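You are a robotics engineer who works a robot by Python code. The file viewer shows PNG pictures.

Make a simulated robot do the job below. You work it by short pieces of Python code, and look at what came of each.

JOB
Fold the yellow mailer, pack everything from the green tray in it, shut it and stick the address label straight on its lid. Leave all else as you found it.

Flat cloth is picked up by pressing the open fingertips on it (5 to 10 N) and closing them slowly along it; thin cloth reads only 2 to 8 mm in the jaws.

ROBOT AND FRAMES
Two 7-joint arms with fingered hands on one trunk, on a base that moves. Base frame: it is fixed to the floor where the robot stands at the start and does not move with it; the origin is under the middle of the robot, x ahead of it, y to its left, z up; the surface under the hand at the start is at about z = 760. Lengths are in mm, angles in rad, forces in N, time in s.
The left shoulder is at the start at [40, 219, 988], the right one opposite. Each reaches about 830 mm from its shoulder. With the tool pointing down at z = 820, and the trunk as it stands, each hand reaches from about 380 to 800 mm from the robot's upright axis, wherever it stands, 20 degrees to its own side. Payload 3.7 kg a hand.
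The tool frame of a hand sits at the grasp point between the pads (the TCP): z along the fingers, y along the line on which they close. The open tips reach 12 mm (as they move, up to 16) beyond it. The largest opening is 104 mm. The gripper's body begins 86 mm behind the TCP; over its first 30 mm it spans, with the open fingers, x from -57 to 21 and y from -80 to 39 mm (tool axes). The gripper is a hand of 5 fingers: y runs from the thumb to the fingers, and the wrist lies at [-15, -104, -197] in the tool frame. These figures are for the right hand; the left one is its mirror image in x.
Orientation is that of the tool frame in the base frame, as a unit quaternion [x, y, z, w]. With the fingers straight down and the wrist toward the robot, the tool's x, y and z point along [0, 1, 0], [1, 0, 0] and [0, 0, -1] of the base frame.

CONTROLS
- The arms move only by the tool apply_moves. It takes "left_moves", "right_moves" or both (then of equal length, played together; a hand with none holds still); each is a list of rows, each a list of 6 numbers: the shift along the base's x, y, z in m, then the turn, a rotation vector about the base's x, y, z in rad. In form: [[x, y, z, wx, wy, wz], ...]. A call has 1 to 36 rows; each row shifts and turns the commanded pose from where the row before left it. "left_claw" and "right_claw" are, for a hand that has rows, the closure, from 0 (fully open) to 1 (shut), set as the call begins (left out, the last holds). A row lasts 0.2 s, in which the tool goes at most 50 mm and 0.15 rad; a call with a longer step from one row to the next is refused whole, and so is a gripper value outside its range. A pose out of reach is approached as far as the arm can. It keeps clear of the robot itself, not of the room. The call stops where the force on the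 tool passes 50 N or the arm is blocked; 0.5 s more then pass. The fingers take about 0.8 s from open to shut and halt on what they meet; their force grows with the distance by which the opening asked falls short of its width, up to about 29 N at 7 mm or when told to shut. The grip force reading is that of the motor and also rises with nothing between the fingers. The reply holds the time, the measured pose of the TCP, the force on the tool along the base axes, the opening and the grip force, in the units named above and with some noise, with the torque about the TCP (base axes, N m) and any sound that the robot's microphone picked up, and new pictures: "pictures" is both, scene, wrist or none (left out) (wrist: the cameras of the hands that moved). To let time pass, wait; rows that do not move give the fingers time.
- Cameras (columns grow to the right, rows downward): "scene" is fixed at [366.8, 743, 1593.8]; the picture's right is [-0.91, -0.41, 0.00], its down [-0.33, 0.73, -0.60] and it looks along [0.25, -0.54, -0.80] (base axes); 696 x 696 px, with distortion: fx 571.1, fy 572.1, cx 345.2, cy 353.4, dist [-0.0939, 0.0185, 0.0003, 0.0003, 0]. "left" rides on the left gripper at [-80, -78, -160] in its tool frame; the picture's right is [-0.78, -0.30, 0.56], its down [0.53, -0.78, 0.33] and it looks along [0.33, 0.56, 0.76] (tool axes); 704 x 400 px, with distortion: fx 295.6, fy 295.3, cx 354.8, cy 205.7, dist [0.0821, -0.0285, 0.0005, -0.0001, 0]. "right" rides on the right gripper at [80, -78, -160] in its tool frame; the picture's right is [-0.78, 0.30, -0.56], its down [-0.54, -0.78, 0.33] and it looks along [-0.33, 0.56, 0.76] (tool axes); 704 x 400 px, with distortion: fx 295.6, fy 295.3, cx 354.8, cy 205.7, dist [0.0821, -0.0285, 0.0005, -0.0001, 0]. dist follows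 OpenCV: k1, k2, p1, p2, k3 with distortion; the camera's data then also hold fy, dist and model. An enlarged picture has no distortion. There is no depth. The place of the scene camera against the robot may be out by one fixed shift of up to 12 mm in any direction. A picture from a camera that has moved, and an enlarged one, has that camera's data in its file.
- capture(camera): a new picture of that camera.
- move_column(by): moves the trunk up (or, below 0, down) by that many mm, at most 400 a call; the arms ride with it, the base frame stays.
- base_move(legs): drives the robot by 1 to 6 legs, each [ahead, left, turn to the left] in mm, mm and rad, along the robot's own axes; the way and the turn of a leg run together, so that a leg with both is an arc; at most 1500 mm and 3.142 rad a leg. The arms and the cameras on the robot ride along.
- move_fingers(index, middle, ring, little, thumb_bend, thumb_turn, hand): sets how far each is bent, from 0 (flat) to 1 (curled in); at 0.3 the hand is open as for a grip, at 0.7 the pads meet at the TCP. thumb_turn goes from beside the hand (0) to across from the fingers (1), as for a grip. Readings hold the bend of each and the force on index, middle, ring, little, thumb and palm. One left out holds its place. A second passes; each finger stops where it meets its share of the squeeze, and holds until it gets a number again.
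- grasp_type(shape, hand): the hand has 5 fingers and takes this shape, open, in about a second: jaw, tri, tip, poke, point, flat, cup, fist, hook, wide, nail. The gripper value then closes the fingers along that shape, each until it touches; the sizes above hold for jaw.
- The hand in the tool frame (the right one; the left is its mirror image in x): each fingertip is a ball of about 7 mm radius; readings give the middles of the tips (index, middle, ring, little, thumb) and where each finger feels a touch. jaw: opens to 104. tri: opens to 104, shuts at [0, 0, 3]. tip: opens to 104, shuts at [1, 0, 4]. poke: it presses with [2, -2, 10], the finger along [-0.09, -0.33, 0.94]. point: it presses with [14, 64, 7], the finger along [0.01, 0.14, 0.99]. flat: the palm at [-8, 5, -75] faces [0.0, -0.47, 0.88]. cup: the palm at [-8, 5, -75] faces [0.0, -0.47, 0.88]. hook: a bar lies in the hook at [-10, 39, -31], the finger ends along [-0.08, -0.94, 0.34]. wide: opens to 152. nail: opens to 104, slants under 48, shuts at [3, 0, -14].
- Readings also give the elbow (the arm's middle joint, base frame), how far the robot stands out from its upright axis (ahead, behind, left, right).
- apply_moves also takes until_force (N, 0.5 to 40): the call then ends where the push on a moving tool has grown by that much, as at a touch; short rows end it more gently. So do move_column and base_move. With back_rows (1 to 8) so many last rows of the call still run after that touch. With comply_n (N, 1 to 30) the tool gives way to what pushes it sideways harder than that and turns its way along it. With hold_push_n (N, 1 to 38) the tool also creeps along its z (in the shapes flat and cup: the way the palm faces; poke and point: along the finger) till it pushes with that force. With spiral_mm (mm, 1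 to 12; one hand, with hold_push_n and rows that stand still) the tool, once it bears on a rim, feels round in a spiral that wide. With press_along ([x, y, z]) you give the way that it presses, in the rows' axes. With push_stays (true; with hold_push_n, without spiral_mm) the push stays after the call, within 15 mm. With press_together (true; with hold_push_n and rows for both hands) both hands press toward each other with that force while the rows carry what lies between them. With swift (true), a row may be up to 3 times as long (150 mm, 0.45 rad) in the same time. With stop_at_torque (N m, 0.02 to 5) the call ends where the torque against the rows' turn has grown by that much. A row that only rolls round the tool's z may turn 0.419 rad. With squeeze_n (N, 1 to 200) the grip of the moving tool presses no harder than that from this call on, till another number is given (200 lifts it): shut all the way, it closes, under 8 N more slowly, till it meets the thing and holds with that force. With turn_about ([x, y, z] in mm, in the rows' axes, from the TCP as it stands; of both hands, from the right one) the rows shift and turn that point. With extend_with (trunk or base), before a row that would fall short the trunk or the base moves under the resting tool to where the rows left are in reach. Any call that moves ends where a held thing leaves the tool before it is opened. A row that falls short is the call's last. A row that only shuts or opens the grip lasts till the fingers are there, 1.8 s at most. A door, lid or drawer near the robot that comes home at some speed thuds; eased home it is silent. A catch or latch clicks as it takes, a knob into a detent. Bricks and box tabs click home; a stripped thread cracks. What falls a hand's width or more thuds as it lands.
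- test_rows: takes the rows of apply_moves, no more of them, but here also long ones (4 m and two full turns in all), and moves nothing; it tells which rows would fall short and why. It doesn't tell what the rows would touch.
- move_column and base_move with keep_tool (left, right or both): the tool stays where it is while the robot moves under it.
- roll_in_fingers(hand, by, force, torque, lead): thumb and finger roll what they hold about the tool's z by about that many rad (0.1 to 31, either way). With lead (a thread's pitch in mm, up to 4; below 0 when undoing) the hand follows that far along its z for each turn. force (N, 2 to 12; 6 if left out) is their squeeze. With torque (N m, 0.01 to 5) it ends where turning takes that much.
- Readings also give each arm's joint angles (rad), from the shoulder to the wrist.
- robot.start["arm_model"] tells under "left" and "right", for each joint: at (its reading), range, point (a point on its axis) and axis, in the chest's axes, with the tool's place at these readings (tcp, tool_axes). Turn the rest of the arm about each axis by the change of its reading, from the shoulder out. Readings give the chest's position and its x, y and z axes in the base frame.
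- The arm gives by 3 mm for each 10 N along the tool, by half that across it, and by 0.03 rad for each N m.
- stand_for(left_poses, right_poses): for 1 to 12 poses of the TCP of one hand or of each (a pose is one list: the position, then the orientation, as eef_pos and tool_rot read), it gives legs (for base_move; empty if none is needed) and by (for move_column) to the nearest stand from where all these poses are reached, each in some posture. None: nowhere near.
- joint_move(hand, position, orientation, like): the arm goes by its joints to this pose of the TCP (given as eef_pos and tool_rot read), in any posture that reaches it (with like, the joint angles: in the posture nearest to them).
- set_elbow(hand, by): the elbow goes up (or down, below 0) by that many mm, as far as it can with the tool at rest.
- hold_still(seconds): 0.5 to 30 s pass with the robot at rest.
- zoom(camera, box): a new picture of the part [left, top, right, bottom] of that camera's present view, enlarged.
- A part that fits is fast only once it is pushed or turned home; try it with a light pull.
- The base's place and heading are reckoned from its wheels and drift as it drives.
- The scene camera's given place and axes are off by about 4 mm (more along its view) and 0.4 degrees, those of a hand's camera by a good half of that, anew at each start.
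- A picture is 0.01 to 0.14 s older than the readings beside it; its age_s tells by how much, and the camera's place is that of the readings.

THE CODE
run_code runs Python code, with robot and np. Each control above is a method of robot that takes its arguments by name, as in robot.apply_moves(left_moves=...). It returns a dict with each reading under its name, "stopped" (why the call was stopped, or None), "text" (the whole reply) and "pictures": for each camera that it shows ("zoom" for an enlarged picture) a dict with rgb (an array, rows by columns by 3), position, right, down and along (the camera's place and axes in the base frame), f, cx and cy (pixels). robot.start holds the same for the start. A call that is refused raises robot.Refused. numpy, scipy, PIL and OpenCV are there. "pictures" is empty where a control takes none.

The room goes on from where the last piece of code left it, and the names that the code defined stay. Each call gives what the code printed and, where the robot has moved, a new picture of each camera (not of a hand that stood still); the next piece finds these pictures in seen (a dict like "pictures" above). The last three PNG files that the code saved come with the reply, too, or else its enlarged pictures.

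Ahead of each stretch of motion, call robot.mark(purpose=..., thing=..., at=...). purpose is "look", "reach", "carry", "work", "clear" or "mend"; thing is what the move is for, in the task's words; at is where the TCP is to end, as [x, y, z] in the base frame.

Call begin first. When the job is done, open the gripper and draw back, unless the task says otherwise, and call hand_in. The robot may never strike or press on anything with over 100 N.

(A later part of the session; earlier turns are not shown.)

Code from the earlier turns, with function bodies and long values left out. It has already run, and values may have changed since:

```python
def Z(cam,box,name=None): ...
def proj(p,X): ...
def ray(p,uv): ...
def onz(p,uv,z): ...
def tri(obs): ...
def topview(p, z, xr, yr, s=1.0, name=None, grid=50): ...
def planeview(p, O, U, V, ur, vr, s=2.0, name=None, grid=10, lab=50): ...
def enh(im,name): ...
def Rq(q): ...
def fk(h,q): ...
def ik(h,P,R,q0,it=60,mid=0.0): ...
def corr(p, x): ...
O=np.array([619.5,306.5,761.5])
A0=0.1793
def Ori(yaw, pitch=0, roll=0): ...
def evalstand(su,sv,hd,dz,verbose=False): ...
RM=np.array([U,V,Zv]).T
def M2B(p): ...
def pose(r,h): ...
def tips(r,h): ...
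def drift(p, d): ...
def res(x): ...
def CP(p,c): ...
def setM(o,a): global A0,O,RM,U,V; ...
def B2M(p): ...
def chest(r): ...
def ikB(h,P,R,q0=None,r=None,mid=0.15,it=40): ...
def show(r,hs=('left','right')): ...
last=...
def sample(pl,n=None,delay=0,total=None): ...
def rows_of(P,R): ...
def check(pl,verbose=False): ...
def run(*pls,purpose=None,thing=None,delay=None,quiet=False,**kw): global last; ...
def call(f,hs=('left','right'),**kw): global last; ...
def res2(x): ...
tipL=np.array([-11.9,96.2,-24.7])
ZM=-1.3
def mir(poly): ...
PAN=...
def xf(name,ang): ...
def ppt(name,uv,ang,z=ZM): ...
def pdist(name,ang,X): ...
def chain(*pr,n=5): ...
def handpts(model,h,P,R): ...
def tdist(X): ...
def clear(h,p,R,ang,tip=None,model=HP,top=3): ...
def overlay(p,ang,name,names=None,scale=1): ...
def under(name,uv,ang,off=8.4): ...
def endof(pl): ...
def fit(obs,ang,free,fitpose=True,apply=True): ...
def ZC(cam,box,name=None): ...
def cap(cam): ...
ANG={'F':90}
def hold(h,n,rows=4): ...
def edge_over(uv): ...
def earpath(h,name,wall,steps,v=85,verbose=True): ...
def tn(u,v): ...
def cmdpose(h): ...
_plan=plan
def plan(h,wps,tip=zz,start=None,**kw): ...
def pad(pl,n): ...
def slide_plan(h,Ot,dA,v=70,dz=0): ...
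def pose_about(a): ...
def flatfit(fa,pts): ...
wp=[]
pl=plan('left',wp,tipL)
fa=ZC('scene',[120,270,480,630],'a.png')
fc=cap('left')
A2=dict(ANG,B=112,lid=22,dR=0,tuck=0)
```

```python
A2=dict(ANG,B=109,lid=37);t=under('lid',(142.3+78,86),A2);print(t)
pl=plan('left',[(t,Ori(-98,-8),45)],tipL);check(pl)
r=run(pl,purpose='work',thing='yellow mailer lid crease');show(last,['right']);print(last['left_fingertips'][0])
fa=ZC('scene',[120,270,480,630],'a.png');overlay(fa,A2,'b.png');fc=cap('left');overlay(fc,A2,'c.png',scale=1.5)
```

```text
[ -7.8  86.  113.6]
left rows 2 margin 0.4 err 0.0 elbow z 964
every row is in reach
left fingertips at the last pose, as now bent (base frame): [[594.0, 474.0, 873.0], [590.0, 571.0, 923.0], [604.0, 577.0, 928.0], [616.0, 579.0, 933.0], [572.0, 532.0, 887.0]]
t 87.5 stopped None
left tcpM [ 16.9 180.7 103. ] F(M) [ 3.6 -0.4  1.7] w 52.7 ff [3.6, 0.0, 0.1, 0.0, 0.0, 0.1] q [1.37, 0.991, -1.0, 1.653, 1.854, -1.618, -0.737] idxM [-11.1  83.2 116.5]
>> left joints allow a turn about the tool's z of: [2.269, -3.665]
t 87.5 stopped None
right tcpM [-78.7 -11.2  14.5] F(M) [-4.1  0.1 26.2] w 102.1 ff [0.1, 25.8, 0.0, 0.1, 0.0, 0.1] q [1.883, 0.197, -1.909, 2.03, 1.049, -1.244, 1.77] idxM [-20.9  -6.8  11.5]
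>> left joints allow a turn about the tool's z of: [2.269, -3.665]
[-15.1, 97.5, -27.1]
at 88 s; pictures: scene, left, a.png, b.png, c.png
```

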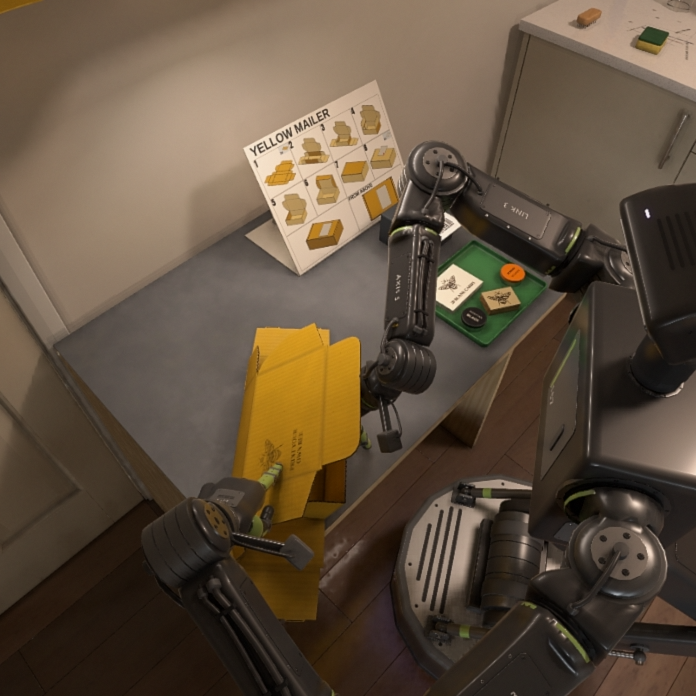

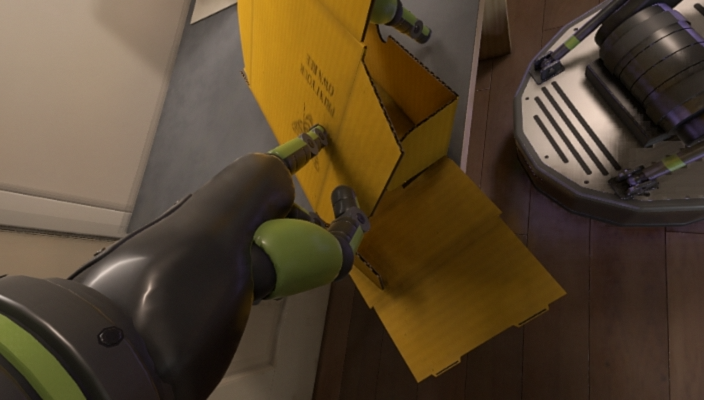

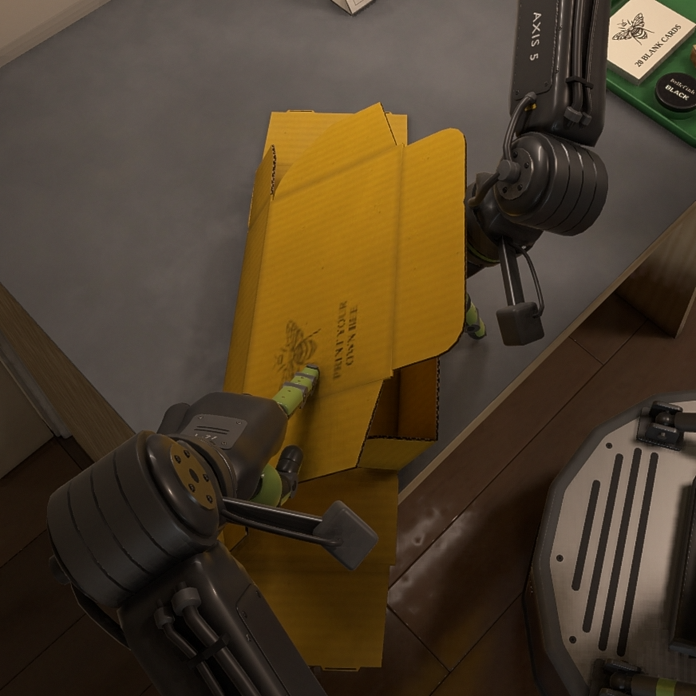

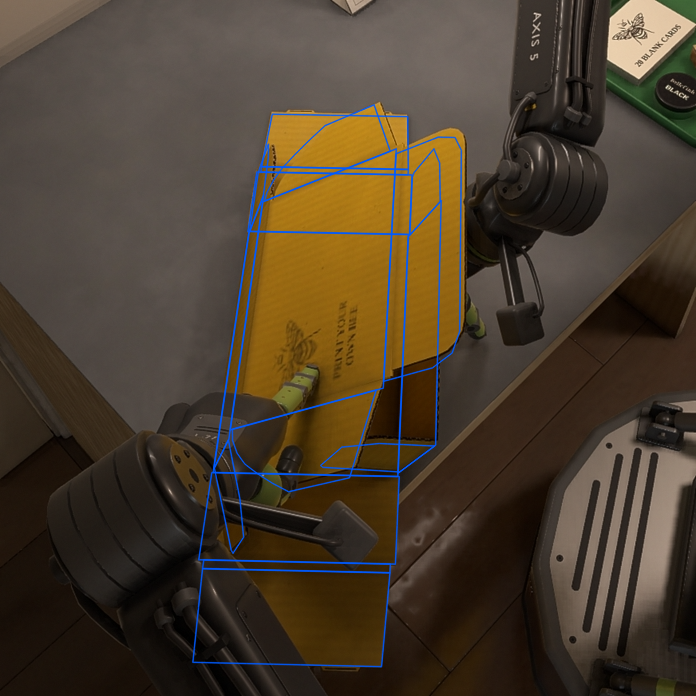

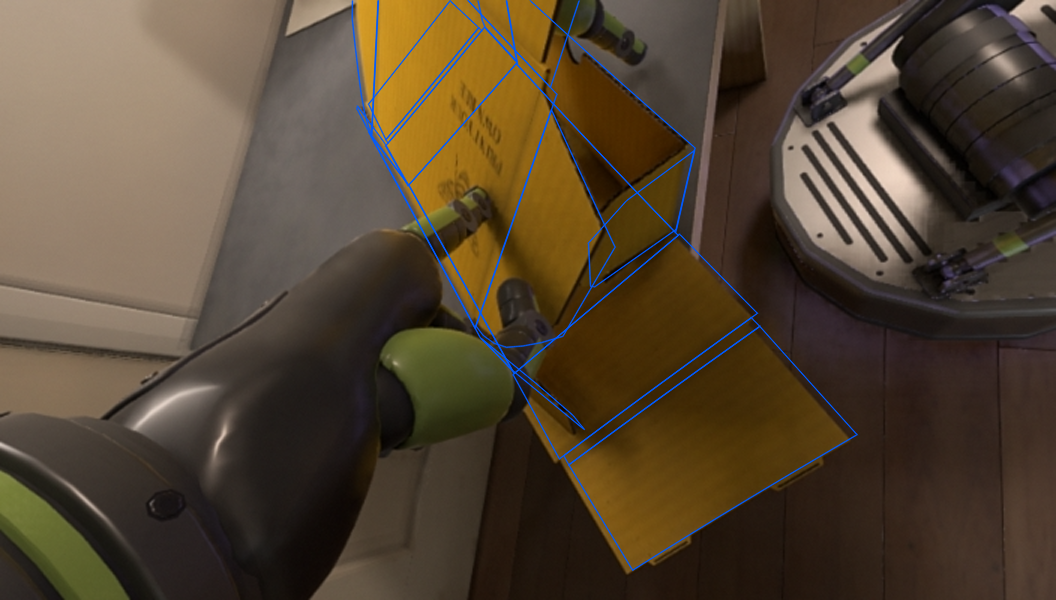

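```python
wp=[]
for b,l,r_,v_,y,p in ((108,16,70,86,-99,-6),(95,10,55,88,-100,-3),(80,8,35,90,-99,0),(66,4,12,96,-97,4),(54,0,-8,110,-92,9)):
    A2=dict(ANG,B=b,lid=l);t=under('lid' if r_>0 else 'B',(142.3+r_,v_),A2);wp.append((t,Ori(y,p),75))
wp.append(((128,165,32),Ori(-88,8),80))
pl=plan('left',wp,tipL);check(pl)
r=run(pl,purpose='clear',thing='yellow mailer back wall');show(last,['right']);print(last['left_fingertips'][0])
fa=ZC('scene',[80,270,440,630],'a.png')
```

```text
left rows 16 margin 0.37 err 0.0 elbow z 918
every row is in reach
left fingertips at the last pose, as now bent (base frame): [[684.0, 596.0, 796.0], [661.0, 703.0, 811.0], [673.0, 713.0, 816.0], [684.0, 718.0, 821.0], [655.0, 653.0, 787.0]]
t 91.3 stopped None
left tcpM [137.8 258.   -4.6] F(M) [ 0.3 -0.3  0.4] w 51.1 ff [0.1, 0.0, 0.0, 0.0, 0.1, 0.0] q [1.136, 0.92, -0.909, 0.962, 1.977, -1.461, -1.347] idxM [128.  167.7  36.6]
>> left joints allow a turn about the tool's z of: [0.524, -4.014]
t 91.3 stopped None
right tcpM [-77.4 -11.1  11.2] F(M) [-2.3  0.1 24.6] w 102.1 ff [0.0, 24.2, 0.0, 0.0, 0.0, 0.1] q [1.874, 0.195, -1.915, 2.026, 1.042, -1.243, 1.77] idxM [-19.7  -6.7   7.9]
>> left joints allow a turn about the tool's z of: [0.524, -4.014]
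[-12.3, 95.9, -24.9]
at 91 s; pictures: scene, left, a.png
```

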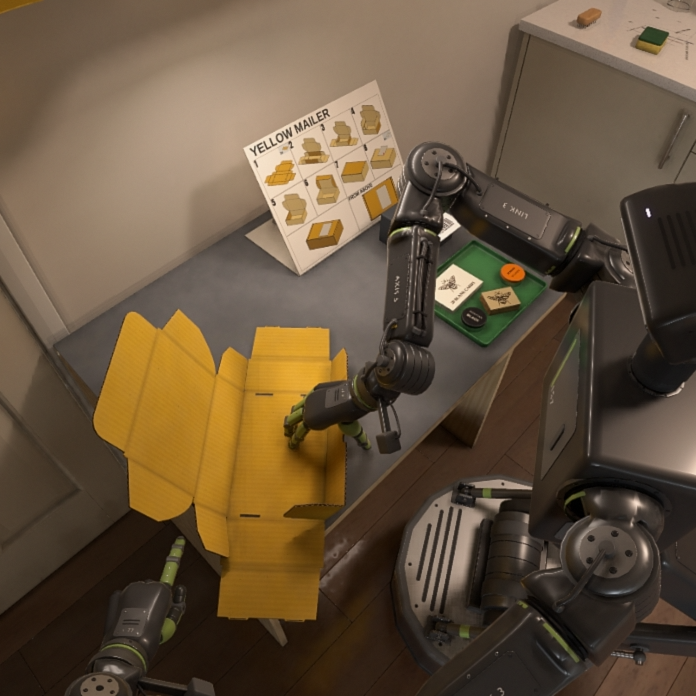

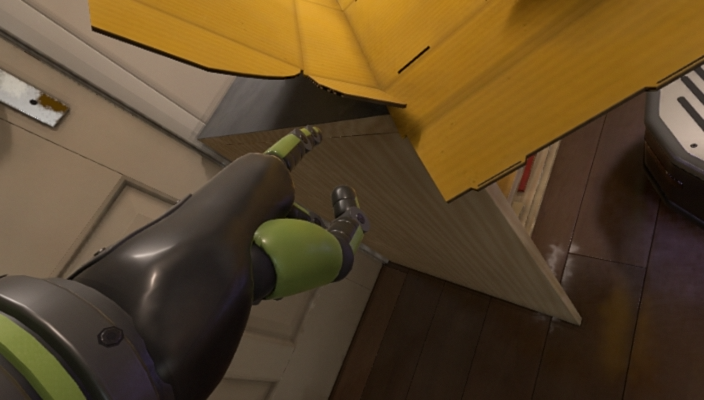

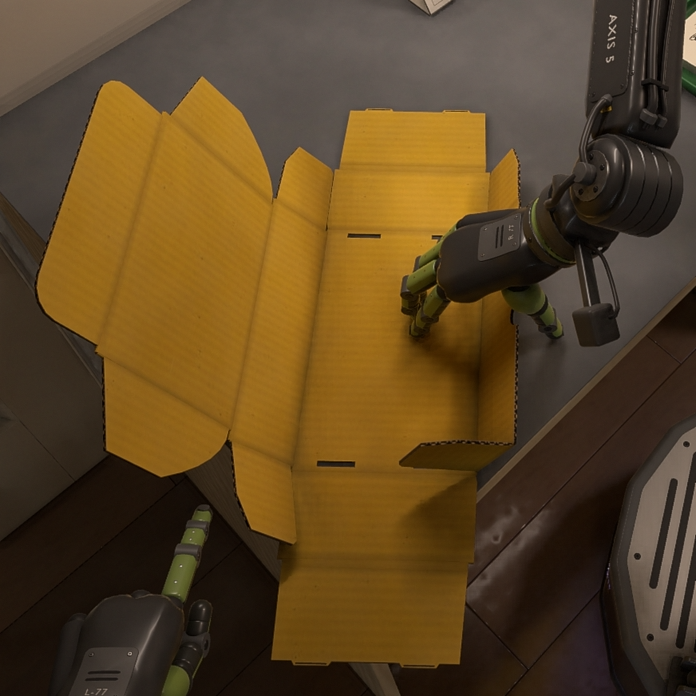

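```python
flatfit(fa,dict(sBL=(336,464),sBR=(364,236),wFR=(485,114),wBR=(351,111),wBL=(272,659),wFL=(459,665)))
ANG.update(B=55,lid=5,eBL=20,dL=3)
fit([(fa,'B',(142.3,112.4),ZM,(229,442)),(fa,'eBR',(124.2,-181.8),ZM,(299,148)),(fa,'eBL',(124.2,181.8),ZM,(251,529)),(fa,'eBL',(81.5,181.8),ZM,(293,543)),(fa,'lid',(286.6,105.1),ZM,(97,352)),(fa,'dL',(260,163.4),ZM,(105,450)),(fa,'dL',(206,163.4),ZM,(165,477)),(fa,'dR',(260,-163.4),ZM,(203,77))],ANG,['B','eBL','lid','dL'],False,True)
overlay(fa,ANG,'a.png')
```

```text
shift(M) [-0. -0.  0.] turn deg 0.0 {} res mm [ 0.  -0.8  0.2 -0.   0.5  1.3 -0.5  1.8 -0.5 -0.1  0.3 -1.4]
shift(M) [0. 0. 0.] turn deg 0.0 {'B': 54.0, 'eBL': 18.0, 'lid': 10.6, 'dL': 3.2} res mm [-0.3 -1.6  0.5 -1.  -0.  -0.5 -0.1  0.3  0.6  1.   1.9 -0.1 -1.9 -0.  -1.5 -0.7]
at 91 s; pictures: a.png
```

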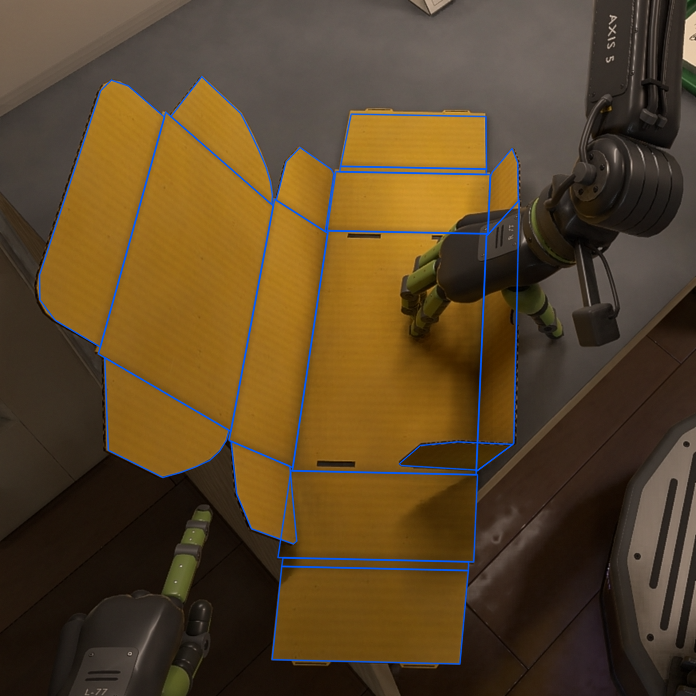

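```python
wp=earpath('left','eBL','B',[(20,57,46,34,-90,5),(45,62,46,32,-89,-2),(70,64,47,31,-86,-8),(95,63,48,31,-80,-13),(122,60,48,31,-74,-17),(150,57,48,31,-68,-20)],v=75)
pl=plan('left',wp,tipL);check(pl)
```

```text
20 [ 86.2 158.5  31.5]  | index: eBL -0 oL 26 table 30 | rest: iL 15 bL 35 eBL 39
45 [ 65.8 150.9  39.4]  | index: eBL 0 oL 32 table 35 | rest: iL 31 bL 42 oL 45
70 [ 50.8 136.4  44.7]  | index: eBL 0 oL 38 B 39 | rest: dL 32 iL 45 bL 48
95 [ 45.1 116.6  48.4]  | index: eBL 0 B 40 oL 41 | rest: dL 25 iL 55 bL 56
122 [50.7 94.1 48.1]  | index: eBL 0 B 37 base 41 | rest: dL 27 eFL 52 lid 55
150 [65.  75.  41.7]  | index: eBL 0 B 23 base 35 | rest: dL 24 lid 40 B 48
left rows 11 margin 0.47 err 0.0 elbow z 912
every row is in reach
left fingertips at the last pose, as now bent (base frame): [[665.0, 491.0, 804.0], [620.0, 567.0, 870.0], [630.0, 578.0, 876.0], [640.0, 585.0, 880.0], [618.0, 529.0, 828.0]]
at 91 s; pictures: scene
```

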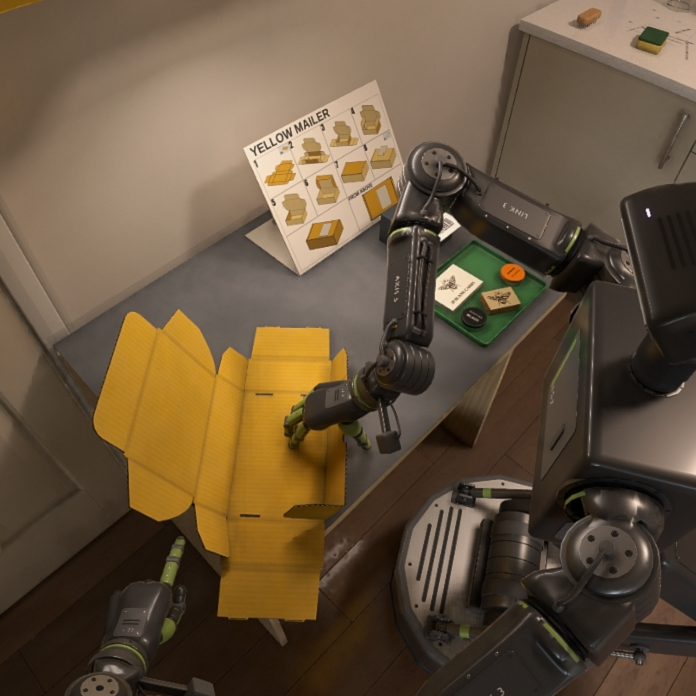

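```python
import inspect
p=ZC('scene',[80,270,440,630],'z0.png') if False else None
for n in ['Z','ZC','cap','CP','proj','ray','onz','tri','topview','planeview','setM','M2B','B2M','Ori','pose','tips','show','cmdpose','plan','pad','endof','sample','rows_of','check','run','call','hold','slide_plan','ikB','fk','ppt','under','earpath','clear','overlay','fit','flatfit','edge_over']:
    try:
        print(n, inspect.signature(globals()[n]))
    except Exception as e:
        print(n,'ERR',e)
print(ANG)
print(PAN)
print(type(pl), pl.keys() if isinstance(pl,dict) else len(pl))
```

```text
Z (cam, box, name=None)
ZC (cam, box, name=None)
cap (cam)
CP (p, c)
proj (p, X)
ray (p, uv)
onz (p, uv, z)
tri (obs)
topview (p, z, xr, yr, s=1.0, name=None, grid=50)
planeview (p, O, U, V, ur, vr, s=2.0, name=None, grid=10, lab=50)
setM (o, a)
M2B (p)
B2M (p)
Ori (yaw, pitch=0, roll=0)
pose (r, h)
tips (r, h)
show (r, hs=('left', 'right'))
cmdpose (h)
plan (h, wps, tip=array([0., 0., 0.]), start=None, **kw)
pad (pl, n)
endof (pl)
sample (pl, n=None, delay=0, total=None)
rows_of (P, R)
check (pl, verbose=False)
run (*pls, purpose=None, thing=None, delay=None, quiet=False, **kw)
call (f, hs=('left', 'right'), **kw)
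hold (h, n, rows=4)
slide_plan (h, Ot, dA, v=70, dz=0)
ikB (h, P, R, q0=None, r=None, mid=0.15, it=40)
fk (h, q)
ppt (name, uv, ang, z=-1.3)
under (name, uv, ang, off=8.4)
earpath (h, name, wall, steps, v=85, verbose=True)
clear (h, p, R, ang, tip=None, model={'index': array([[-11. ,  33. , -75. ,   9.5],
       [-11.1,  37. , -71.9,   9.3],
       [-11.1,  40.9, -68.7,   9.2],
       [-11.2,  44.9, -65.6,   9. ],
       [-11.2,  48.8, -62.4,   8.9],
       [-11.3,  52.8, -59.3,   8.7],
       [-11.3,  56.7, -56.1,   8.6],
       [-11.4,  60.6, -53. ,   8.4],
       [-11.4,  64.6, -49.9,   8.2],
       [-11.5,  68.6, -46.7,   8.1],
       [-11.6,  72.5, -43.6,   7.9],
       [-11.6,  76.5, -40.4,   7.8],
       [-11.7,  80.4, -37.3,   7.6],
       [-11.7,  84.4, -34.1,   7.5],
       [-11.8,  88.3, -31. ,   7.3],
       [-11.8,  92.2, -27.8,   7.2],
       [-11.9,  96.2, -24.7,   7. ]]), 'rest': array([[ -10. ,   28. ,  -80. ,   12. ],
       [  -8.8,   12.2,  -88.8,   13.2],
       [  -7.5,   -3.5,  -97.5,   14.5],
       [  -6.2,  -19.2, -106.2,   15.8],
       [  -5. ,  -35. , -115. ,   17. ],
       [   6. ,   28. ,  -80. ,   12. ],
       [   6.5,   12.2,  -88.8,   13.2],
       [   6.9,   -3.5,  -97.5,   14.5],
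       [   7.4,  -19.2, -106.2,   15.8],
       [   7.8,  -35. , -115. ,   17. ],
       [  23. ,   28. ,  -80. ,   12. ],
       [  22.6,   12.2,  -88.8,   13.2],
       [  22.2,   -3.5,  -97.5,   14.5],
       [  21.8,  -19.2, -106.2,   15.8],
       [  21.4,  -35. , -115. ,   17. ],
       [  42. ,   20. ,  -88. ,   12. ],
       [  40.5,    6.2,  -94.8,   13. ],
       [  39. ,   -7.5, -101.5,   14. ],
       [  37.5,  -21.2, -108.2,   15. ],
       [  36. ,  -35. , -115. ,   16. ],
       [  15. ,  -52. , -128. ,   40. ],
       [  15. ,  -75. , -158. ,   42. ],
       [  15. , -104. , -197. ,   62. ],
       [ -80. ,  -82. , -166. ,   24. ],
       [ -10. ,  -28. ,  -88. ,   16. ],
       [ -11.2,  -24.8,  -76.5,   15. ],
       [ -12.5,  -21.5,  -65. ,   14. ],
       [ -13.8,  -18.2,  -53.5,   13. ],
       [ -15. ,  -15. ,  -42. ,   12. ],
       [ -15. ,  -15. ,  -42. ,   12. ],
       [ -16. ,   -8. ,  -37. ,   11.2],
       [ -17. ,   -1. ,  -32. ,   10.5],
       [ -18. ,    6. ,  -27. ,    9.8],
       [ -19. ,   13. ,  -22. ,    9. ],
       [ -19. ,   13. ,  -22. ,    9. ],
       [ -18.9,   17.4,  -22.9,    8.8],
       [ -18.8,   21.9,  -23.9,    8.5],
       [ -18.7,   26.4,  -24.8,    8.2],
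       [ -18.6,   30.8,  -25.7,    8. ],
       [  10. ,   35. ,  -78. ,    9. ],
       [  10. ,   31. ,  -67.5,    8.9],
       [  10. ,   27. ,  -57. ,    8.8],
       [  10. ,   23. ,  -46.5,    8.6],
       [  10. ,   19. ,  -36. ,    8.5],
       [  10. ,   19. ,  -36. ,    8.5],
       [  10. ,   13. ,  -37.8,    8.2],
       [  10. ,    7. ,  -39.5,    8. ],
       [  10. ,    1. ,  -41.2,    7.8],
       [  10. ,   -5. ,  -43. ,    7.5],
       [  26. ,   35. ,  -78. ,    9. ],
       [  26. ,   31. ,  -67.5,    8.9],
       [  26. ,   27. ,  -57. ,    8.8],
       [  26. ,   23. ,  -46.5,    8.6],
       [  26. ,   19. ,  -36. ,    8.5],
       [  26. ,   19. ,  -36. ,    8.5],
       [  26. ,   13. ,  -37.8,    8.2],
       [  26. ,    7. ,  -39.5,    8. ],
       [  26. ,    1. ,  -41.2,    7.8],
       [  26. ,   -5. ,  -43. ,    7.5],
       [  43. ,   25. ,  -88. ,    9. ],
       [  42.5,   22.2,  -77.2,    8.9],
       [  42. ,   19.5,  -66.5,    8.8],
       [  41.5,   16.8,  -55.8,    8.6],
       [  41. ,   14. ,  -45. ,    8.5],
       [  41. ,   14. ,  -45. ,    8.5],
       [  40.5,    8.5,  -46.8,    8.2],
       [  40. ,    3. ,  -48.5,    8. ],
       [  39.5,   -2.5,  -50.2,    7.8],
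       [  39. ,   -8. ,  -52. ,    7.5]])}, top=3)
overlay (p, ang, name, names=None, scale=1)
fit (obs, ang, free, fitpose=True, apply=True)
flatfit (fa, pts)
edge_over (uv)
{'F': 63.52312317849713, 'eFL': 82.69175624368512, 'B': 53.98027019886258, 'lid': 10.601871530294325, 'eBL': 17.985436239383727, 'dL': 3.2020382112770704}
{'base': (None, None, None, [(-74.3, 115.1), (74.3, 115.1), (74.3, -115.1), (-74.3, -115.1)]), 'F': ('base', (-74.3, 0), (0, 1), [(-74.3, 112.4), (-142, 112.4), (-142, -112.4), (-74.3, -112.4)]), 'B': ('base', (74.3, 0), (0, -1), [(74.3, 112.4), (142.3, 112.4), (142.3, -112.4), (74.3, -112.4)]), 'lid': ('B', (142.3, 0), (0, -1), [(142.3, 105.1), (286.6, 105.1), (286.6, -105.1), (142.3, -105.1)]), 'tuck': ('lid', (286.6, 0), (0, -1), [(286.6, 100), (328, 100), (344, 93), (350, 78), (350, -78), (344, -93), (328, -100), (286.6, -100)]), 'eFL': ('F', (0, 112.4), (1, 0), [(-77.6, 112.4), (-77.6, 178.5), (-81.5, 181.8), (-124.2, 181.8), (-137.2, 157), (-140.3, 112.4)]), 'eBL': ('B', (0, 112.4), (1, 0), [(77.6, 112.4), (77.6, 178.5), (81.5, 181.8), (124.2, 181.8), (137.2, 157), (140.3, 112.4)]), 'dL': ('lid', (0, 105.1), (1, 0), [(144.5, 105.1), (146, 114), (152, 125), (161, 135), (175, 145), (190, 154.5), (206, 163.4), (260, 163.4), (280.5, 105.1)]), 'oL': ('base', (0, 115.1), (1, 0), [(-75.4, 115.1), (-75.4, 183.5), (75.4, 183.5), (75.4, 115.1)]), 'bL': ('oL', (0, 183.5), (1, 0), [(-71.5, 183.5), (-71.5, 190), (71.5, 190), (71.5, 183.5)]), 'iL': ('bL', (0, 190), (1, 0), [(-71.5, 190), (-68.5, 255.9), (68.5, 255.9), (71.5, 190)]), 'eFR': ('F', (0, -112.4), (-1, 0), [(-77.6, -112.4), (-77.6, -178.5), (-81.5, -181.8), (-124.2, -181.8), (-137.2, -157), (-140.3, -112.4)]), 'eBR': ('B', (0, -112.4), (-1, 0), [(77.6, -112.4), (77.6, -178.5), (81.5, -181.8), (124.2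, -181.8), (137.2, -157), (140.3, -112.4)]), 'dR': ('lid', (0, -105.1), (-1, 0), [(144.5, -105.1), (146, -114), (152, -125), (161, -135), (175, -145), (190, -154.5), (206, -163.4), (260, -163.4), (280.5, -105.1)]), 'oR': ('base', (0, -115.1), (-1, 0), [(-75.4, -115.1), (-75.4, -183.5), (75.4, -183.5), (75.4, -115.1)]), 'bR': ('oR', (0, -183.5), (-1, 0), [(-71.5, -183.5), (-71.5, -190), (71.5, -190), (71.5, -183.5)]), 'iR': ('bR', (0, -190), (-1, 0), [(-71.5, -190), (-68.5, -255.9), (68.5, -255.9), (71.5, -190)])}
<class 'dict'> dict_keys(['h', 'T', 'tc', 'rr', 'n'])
at 91 s; pictures: none, as the robot has not moved
```

```python
from PIL import Image
s=cap('scene'); Image.fromarray(s['rgb']).save('s_full.png')
z=ZC('scene',[80,270,440,630],'z0.png')
l=cap('left'); r_=cap('right')
Image.fromarray(np.vstack([l['rgb'],r_['rgb']])).save('hands.png')
P,R=sample(pl)[:2]
print(pl['T'],pl['n'],pl['h'])
from scipy.spatial.transform import Rotation as Rot
for i in range(len(P)):
    Rm=R[i] if isinstance(R[i],np.ndarray) else R[i].as_matrix()
    print(i,np.round(B2M(P[i]+Rm@tipL),1))
```

```text
[0.  0.  0.  0.  0.  0.  0.  0.  0.  0.  0.  0.  0.  0.  0.  0.  0.  0.  0.  0.  0.  0.  0.  0.  0.  0.  0.1 0.1 0.1 0.1 0.1 0.1 0.1 0.1 0.1 0.1 0.1
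 0.1 0.1 0.1 0.1 0.1 0.1 0.1 0.1 0.1 0.1 0.1 0.1 0.1 0.1 0.1 0.1 0.1 0.1 0.1 0.1 0.1 0.1 0.1 0.1 0.1 0.1 0.1 0.1 0.1 0.1 0.1 0.1 0.1 0.1 0.1 0.1 0.1
 0.1 0.1 0.1 0.1 0.1 0.1 0.1 0.1 0.1 0.1 0.1 0.1 0.1 0.2 0.2 0.2 0.2 0.2 0.2 0.2 0.2 0.2 0.2 0.2 0.2 0.2 0.2 0.2 0.2 0.2 0.2 0.2 0.2 0.2 0.2 0.2 0.2
 0.2 0.2 0.2 0.2 0.2 0.2 0.2 0.2 0.2 0.2 0.2 0.2 0.2 0.2 0.2 0.2 0.2 0.2 0.2 0.2 0.2 0.2 0.2 0.2 0.2 0.2 0.2 0.2 0.2 0.2 0.2 0.2 0.2 0.2 0.2 0.2 0.2
 0.3 0.3 0.3 0.3 0.3 0.3 0.3 0.3 0.3 0.3 0.3 0.3 0.3 0.3 0.3 0.3 0.3 0.3 0.3 0.3 0.3 0.3 0.3 0.3 0.3 0.3 0.3 0.3 0.3 0.3 0.3 0.3 0.3 0.3 0.3 0.3 0.3
 0.3 0.3 0.3 0.3 0.3 0.3 0.3 0.3 0.3 0.3 0.3 0.3 0.3 0.3 0.3 0.3 0.3 0.3 0.3 0.3 0.3 0.3 0.3 0.3 0.3 0.4 0.4 0.4 0.4 0.4 0.4 0.4 0.4 0.4 0.4 0.4 0.4
 0.4 0.4 0.4 0.4 0.4 0.4 0.4 0.4 0.4 0.4 0.4 0.4 0.4 0.4 0.4 0.4 0.4 0.4 0.4 0.4 0.4 0.4 0.4 0.4 0.4 0.4 0.4 0.4 0.4 0.4 0.4 0.4 0.4 0.4 0.4 0.4 0.4
 0.4 0.4 0.4 0.4 0.4 0.4 0.4 0.4 0.4 0.4 0.4 0.4 0.5 0.5 0.5 0.5 0.5 0.5 0.5 0.5 0.5 0.5 0.5 0.5 0.5 0.5 0.5 0.5 0.5 0.5 0.5 0.5 0.5 0.5 0.5 0.5 0.5
 0.5 0.5 0.5 0.5 0.5 0.5 0.5 0.5 0.5 0.5 0.5 0.5 0.5 0.5 0.5 0.5 0.5 0.5 0.5 0.5 0.5 0.5 0.5 0.5 0.5 0.5 0.5 0.5 0.5 0.5 0.5 0.5 0.5 0.5 0.5 0.5 0.5
 0.6 0.6 0.6 0.6 0.6 0.6 0.6 0.6 0.6 0.6 0.6 0.6 0.6 0.6 0.6 0.6 0.6 0.6 0.6 0.6 0.6 0.6 0.6 0.6 0.6 0.6 0.6 0.6 0.6 0.6 0.6 0.6 0.6 0.6 0.6 0.6 0.6
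 0.6 0.6 0.6 0.6 0.6 0.6 0.6 0.6 0.6 0.6 0.6 0.6 0.6 0.6 0.6 0.6 0.6 0.6 0.6 0.6 0.6 0.6 0.6 0.6 0.7 0.7 0.7 0.7 0.7 0.7 0.7 0.7 0.7 0.7 0.7 0.7 0.7
 0.7 0.7 0.7 0.7 0.7 0.7 0.7 0.7 0.7 0.7 0.7 0.7 0.7 0.7 0.7 0.7 0.7 0.7 0.7 0.7 0.7 0.7 0.7 0.7 0.7 0.7 0.7 0.7 0.7 0.7 0.7 0.7 0.7 0.7 0.7 0.7 0.7
 0.7 0.7 0.7 0.7 0.7 0.7 0.7 0.7 0.7 0.7 0.7 0.8 0.8 0.8 0.8 0.8 0.8 0.8 0.8 0.8 0.8 0.8 0.8 0.8 0.8 0.8 0.8 0.8 0.8 0.8 0.8 0.8 0.8 0.8 0.8 0.8 0.8
 0.8 0.8 0.8 0.8 0.8 0.8 0.8 0.8 0.8 0.8 0.8 0.8 0.8 0.8 0.8 0.8 0.8 0.8 0.8 0.8 0.8 0.8 0.8 0.8 0.8 0.8 0.8 0.8 0.8 0.8 0.8 0.8 0.8 0.8 0.8 0.8 0.9
 0.9 0.9 0.9 0.9 0.9 0.9 0.9 0.9 0.9 0.9 0.9 0.9 0.9 0.9 0.9 0.9 0.9 0.9 0.9 0.9 0.9 0.9 0.9 0.9 0.9 0.9 0.9 0.9 0.9 0.9 0.9 0.9 0.9 0.9 0.9 0.9 0.9
 0.9 0.9 0.9 0.9 0.9 0.9 0.9 0.9 0.9 0.9 0.9 0.9 0.9 0.9 0.9 0.9 0.9 0.9 0.9 0.9 0.9 0.9 0.9 1.  1.  1.  1.  1.  1.  1.  1.  1.  1.  1.  1.  1.  1.
 1.  1.  1.  1.  1.  1.  1.  1. ] 11 left
0 [128.  163.8  35.1]
1 [115.1 162.2  34. ]
2 [100.8 160.4  32.7]
3 [ 86.4 158.5  31.5]
4 [ 73.6 153.8  36.4]
5 [ 61.9 147.1  40.8]
6 [ 51.7 137.3  44.3]
7 [ 47.2 123.9  47. ]
8 [ 46.7 110.   48.3]
9 [50.2 96.  48.1]
10 [58.  84.4 44.9]
11 [65.  75.  41.7]
at 91 s; pictures: s_full.png, z0.png, hands.png
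```

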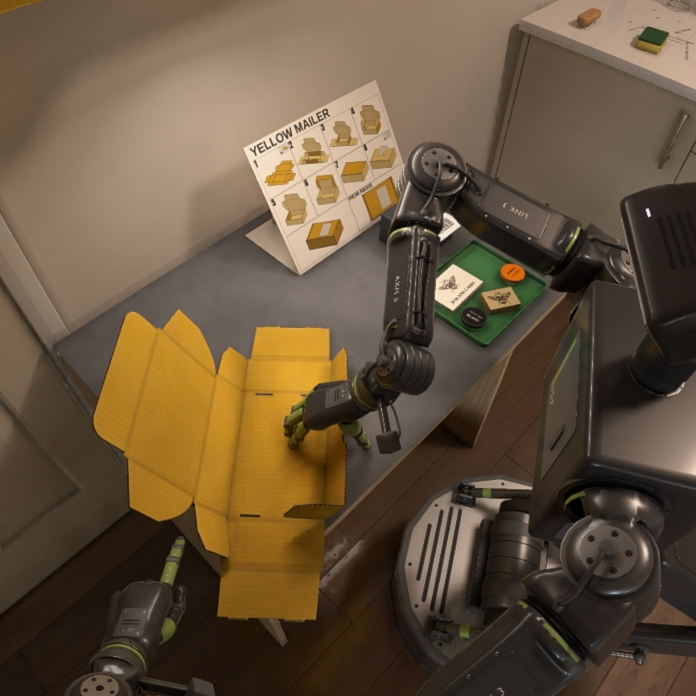

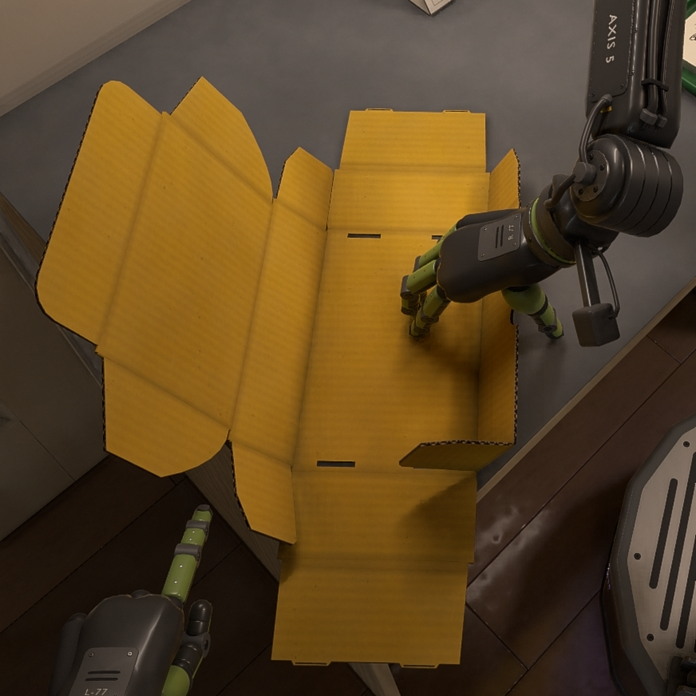

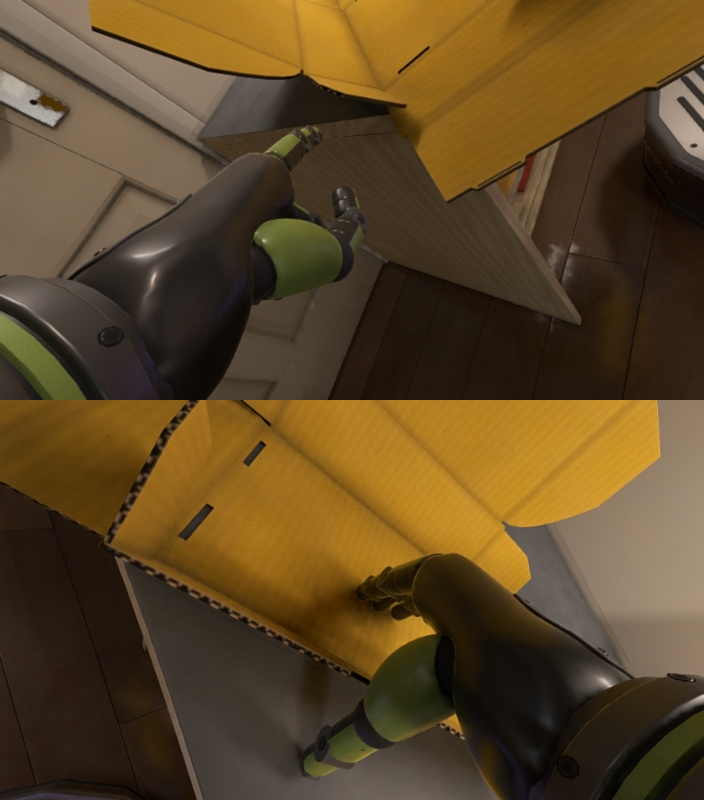

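```python
r=run(pl,purpose='work',thing='yellow mailer back left ear')
print(r['stopped'])
z=ZC('scene',[80,270,440,630],'z0.png')
```

```text
t 94.0 stopped None
left tcpM [ 38.2 171.9  52.1] F(M) [-0.5  0.9  0.5] w 53.6 ff [0.4, 0.0, 0.0, 0.0, 0.0, 0.1] q [1.349, 0.906, -1.105, 1.665, 1.531, -1.59, -0.201] idxM [58.6 68.2 46.3]
>> left joints allow a turn about the tool's z of: [1.745, -3.142]
None
at 94 s; pictures: scene, left, z0.png
```

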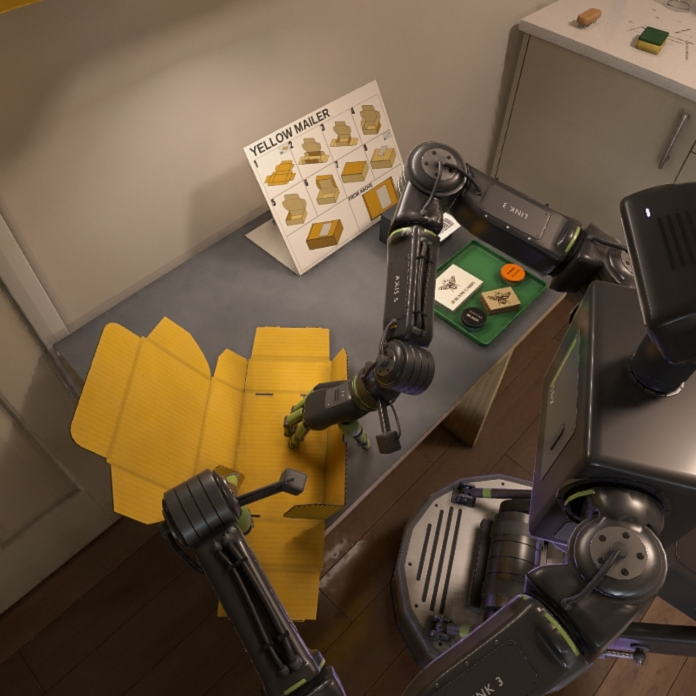

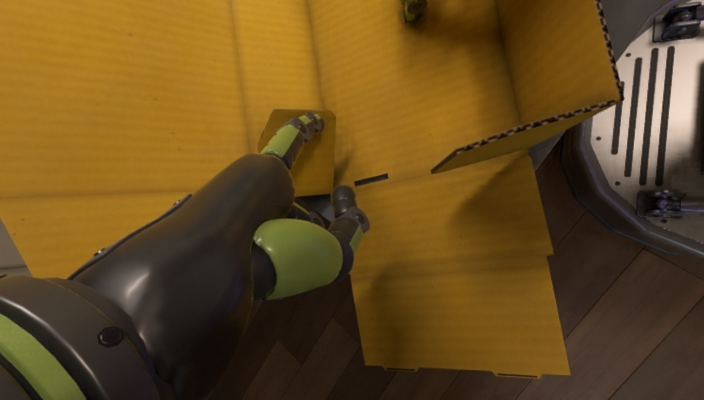

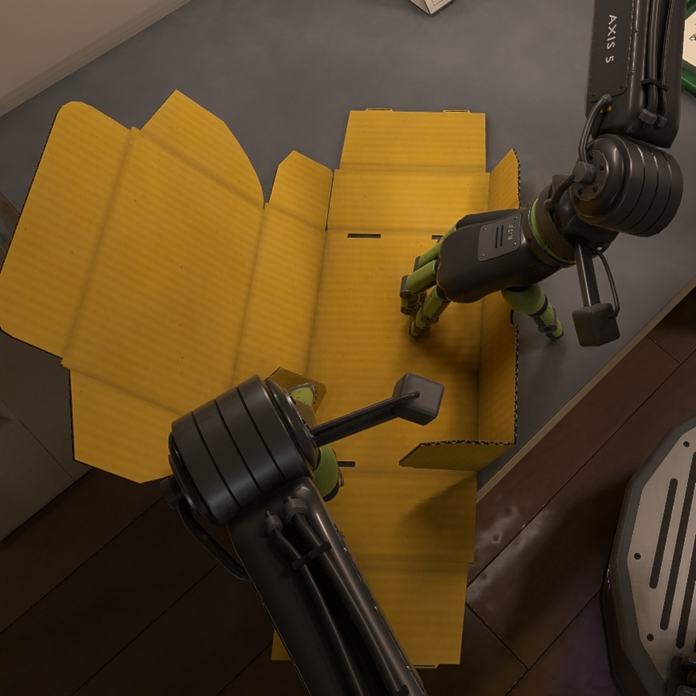

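```python
zl=ZC('left',[230,70,400,240],'z1.png')
zs=ZC('scene',[60,280,300,520],'z2.png')
for a in [dict(B=40,eBL=130)]:
    A=dict(ANG);A.update(a)
    overlay(zs,A,'o2.png')
```

```text
at 94 s; pictures: z1.png, z2.png, o2.png
```

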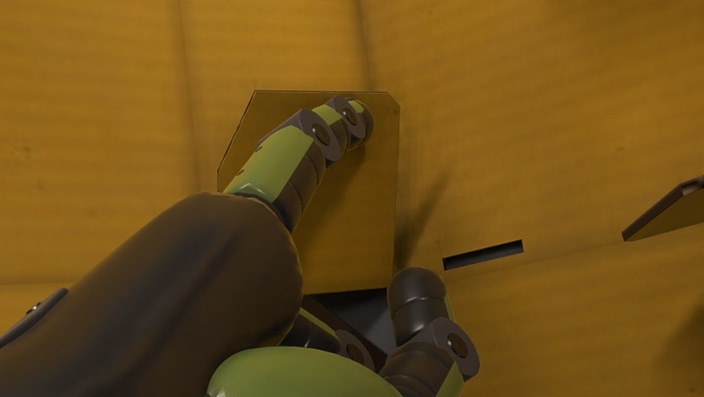

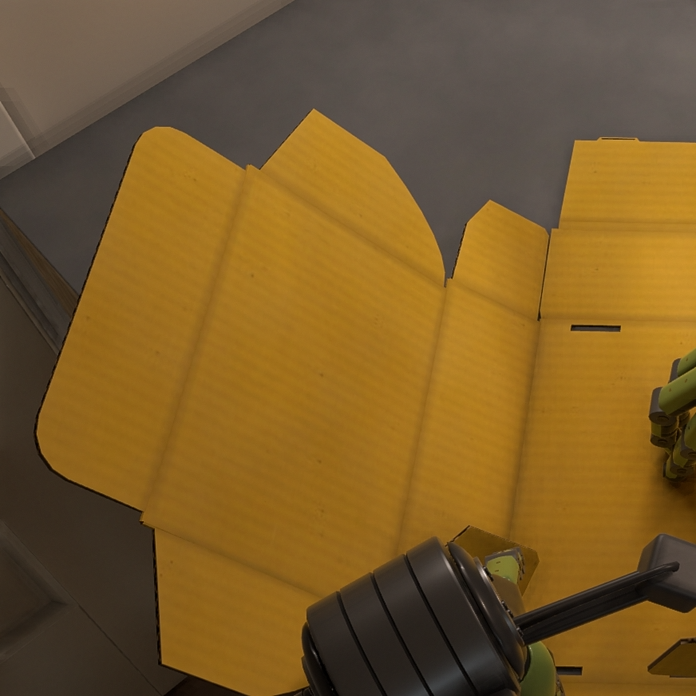

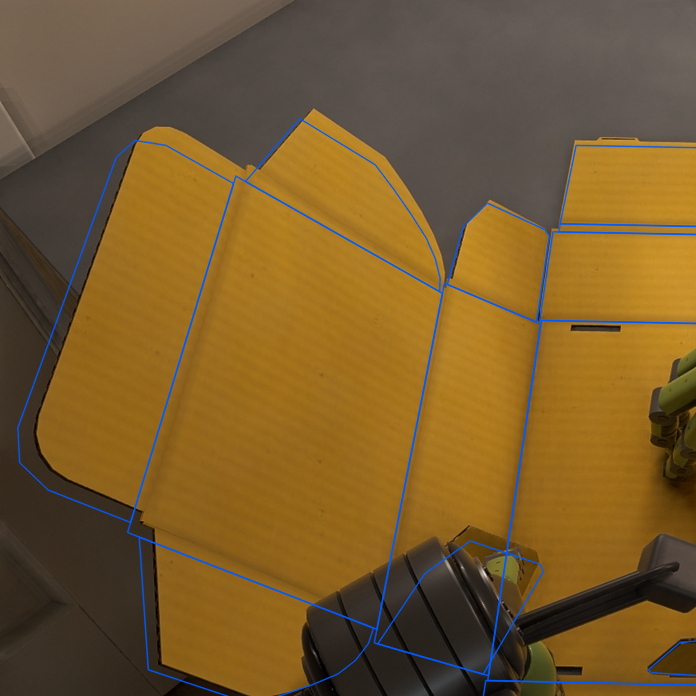

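```python
obs=[(zs,'lid',(286.6,-105.1),0,(247,166)),(zs,'lid',(286.6,105.1),0,(142,521)),(zs,'dR',(260,-163.4),0,(314,109)),(zs,'dL',(260,163.4),0,(163,663)),
(zs,'eBR',(124.2,-181.8),0,(490,200)),(zs,'eBL',(124.2,181.8),-1.3,(469,526)),(zs,'eBL',(81.5,181.8),-1.3,(536,552)),
(zl,'eBL',(124.2,181.8),-2.6,(255,91)),(zl,'eBL',(81.5,181.8),-2.6,(388,93)),(zl,'eBL',(77.6,178.5),-2.6,(399,106)),(zl,'eBL',(137.2,157),-2.6,(219,172))]
A=dict(ANG);A.update(B=44,eBL=135)
A1=fit(obs,A,['B','eBL','lid'],fitpose=False,apply=False)
print(A1)
```

```text
shift(M) [0. 0. 0.] turn deg 0.0 {'B': 42.3, 'eBL': 140.0, 'lid': 12.1} res mm [ 1.6  0.   0.5  1.5 -1.3  0.5 -0.1  0.2 -0.2  0.2 -0.1  2.3  0.2  1.5 -0.7 -0.9  0.6 -1.5  0.7 -2.4 -1.3 -1. ]
[  0.    0.    0.   42.3 140.   12.1]
at 94 s; pictures: none, as the robot has not moved
```

```python
ANG.update(B=42.3,eBL=140.,lid=12.1)
print(r.keys())
print(r['text'][:1800])
P0,R0=cmdpose('left'); print(P0,R0)
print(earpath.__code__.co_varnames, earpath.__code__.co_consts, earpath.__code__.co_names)
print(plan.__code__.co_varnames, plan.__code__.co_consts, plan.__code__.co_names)
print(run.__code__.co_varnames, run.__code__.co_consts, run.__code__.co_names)
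```

```text
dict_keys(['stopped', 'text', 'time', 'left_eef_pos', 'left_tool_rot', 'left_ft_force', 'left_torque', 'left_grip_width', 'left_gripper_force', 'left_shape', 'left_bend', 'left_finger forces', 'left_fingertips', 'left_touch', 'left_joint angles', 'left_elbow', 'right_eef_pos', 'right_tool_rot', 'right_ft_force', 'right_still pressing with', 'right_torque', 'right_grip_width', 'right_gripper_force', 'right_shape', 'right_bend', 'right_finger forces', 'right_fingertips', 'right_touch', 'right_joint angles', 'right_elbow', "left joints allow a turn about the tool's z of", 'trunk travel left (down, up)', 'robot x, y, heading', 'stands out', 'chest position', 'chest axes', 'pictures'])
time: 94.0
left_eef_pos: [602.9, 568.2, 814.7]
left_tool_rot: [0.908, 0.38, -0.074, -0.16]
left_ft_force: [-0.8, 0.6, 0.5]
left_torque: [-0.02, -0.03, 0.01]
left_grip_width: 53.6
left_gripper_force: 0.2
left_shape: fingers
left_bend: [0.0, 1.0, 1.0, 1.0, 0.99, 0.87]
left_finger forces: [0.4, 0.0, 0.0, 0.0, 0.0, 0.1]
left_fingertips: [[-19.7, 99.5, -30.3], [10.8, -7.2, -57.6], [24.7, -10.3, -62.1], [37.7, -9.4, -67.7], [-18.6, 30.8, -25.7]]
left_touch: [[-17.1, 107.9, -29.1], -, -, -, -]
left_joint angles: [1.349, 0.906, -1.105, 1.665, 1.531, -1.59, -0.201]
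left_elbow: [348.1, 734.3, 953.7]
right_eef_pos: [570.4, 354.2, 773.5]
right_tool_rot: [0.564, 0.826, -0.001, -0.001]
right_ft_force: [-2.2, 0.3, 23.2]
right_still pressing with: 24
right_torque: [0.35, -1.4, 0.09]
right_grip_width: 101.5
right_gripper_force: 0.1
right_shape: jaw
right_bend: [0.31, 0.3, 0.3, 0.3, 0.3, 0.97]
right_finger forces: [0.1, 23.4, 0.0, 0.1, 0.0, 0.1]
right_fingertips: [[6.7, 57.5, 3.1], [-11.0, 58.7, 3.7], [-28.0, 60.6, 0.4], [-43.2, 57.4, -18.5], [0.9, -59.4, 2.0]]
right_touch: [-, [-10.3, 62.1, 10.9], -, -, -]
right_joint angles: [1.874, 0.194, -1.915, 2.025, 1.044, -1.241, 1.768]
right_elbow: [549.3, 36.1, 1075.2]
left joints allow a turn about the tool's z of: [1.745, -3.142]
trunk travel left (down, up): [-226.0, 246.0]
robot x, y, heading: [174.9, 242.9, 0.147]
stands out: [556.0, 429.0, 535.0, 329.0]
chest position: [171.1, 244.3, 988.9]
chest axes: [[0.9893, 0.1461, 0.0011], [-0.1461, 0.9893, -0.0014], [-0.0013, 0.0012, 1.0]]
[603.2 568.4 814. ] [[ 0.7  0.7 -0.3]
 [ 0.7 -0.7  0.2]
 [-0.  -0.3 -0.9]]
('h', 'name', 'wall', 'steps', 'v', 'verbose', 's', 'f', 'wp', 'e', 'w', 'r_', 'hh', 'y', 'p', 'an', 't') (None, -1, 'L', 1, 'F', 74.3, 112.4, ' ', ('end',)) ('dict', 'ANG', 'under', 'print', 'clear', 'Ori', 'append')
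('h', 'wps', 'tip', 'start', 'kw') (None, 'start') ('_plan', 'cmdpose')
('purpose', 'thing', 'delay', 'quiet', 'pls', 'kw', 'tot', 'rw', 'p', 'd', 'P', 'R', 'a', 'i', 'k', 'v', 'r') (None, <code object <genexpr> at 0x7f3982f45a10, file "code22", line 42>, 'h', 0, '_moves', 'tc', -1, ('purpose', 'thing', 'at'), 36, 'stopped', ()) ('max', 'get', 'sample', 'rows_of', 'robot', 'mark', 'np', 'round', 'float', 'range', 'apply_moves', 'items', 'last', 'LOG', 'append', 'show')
at 94 s; pictures: scene
```

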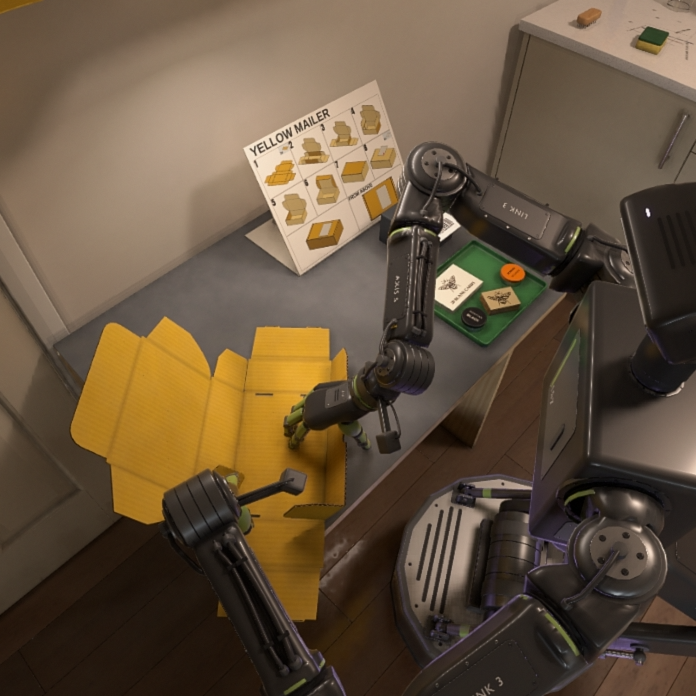

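```python
def ypr(R):
    Rm=RM.T@R if not callable(RM) else RM().T@R
    y=Rm[:,1]; x=Rm[:,0]
    yaw=np.degrees(np.arctan2(y[1],y[0])); pitch=np.degrees(np.arcsin(y[2]))
    roll=np.degrees(np.arctan2(x[2],-Rm[2,2]))
    return np.round([yaw,pitch,roll],1)
print(type(RM))
print(ypr(cmdpose('left')[1]),ypr(cmdpose('right')[1]), ypr(Ori(-70,20,10)))
print(B2M(cmdpose('right')[0]),B2M(pose(r,'right')[0]))
for h in ['left','right']:
    print([np.round(j['range'],2).tolist() for j in (robot.start['arm_model'][h]['joints'] if 'joints' in robot.start['arm_model'][h] else robot.start['arm_model'][h])])
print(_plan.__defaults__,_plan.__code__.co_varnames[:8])
print(check(pl) if False else '')
print(edge_over((20,245)),edge_over((50,245)),edge_over((50,225)),edge_over((20,225)))
```

```text
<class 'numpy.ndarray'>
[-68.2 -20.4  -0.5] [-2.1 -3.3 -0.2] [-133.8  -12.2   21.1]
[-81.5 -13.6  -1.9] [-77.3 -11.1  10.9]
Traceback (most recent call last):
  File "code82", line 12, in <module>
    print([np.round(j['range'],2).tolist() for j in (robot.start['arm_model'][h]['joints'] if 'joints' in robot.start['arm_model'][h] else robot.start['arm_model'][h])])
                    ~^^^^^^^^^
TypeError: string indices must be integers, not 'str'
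at 94 s; pictures: scene
```

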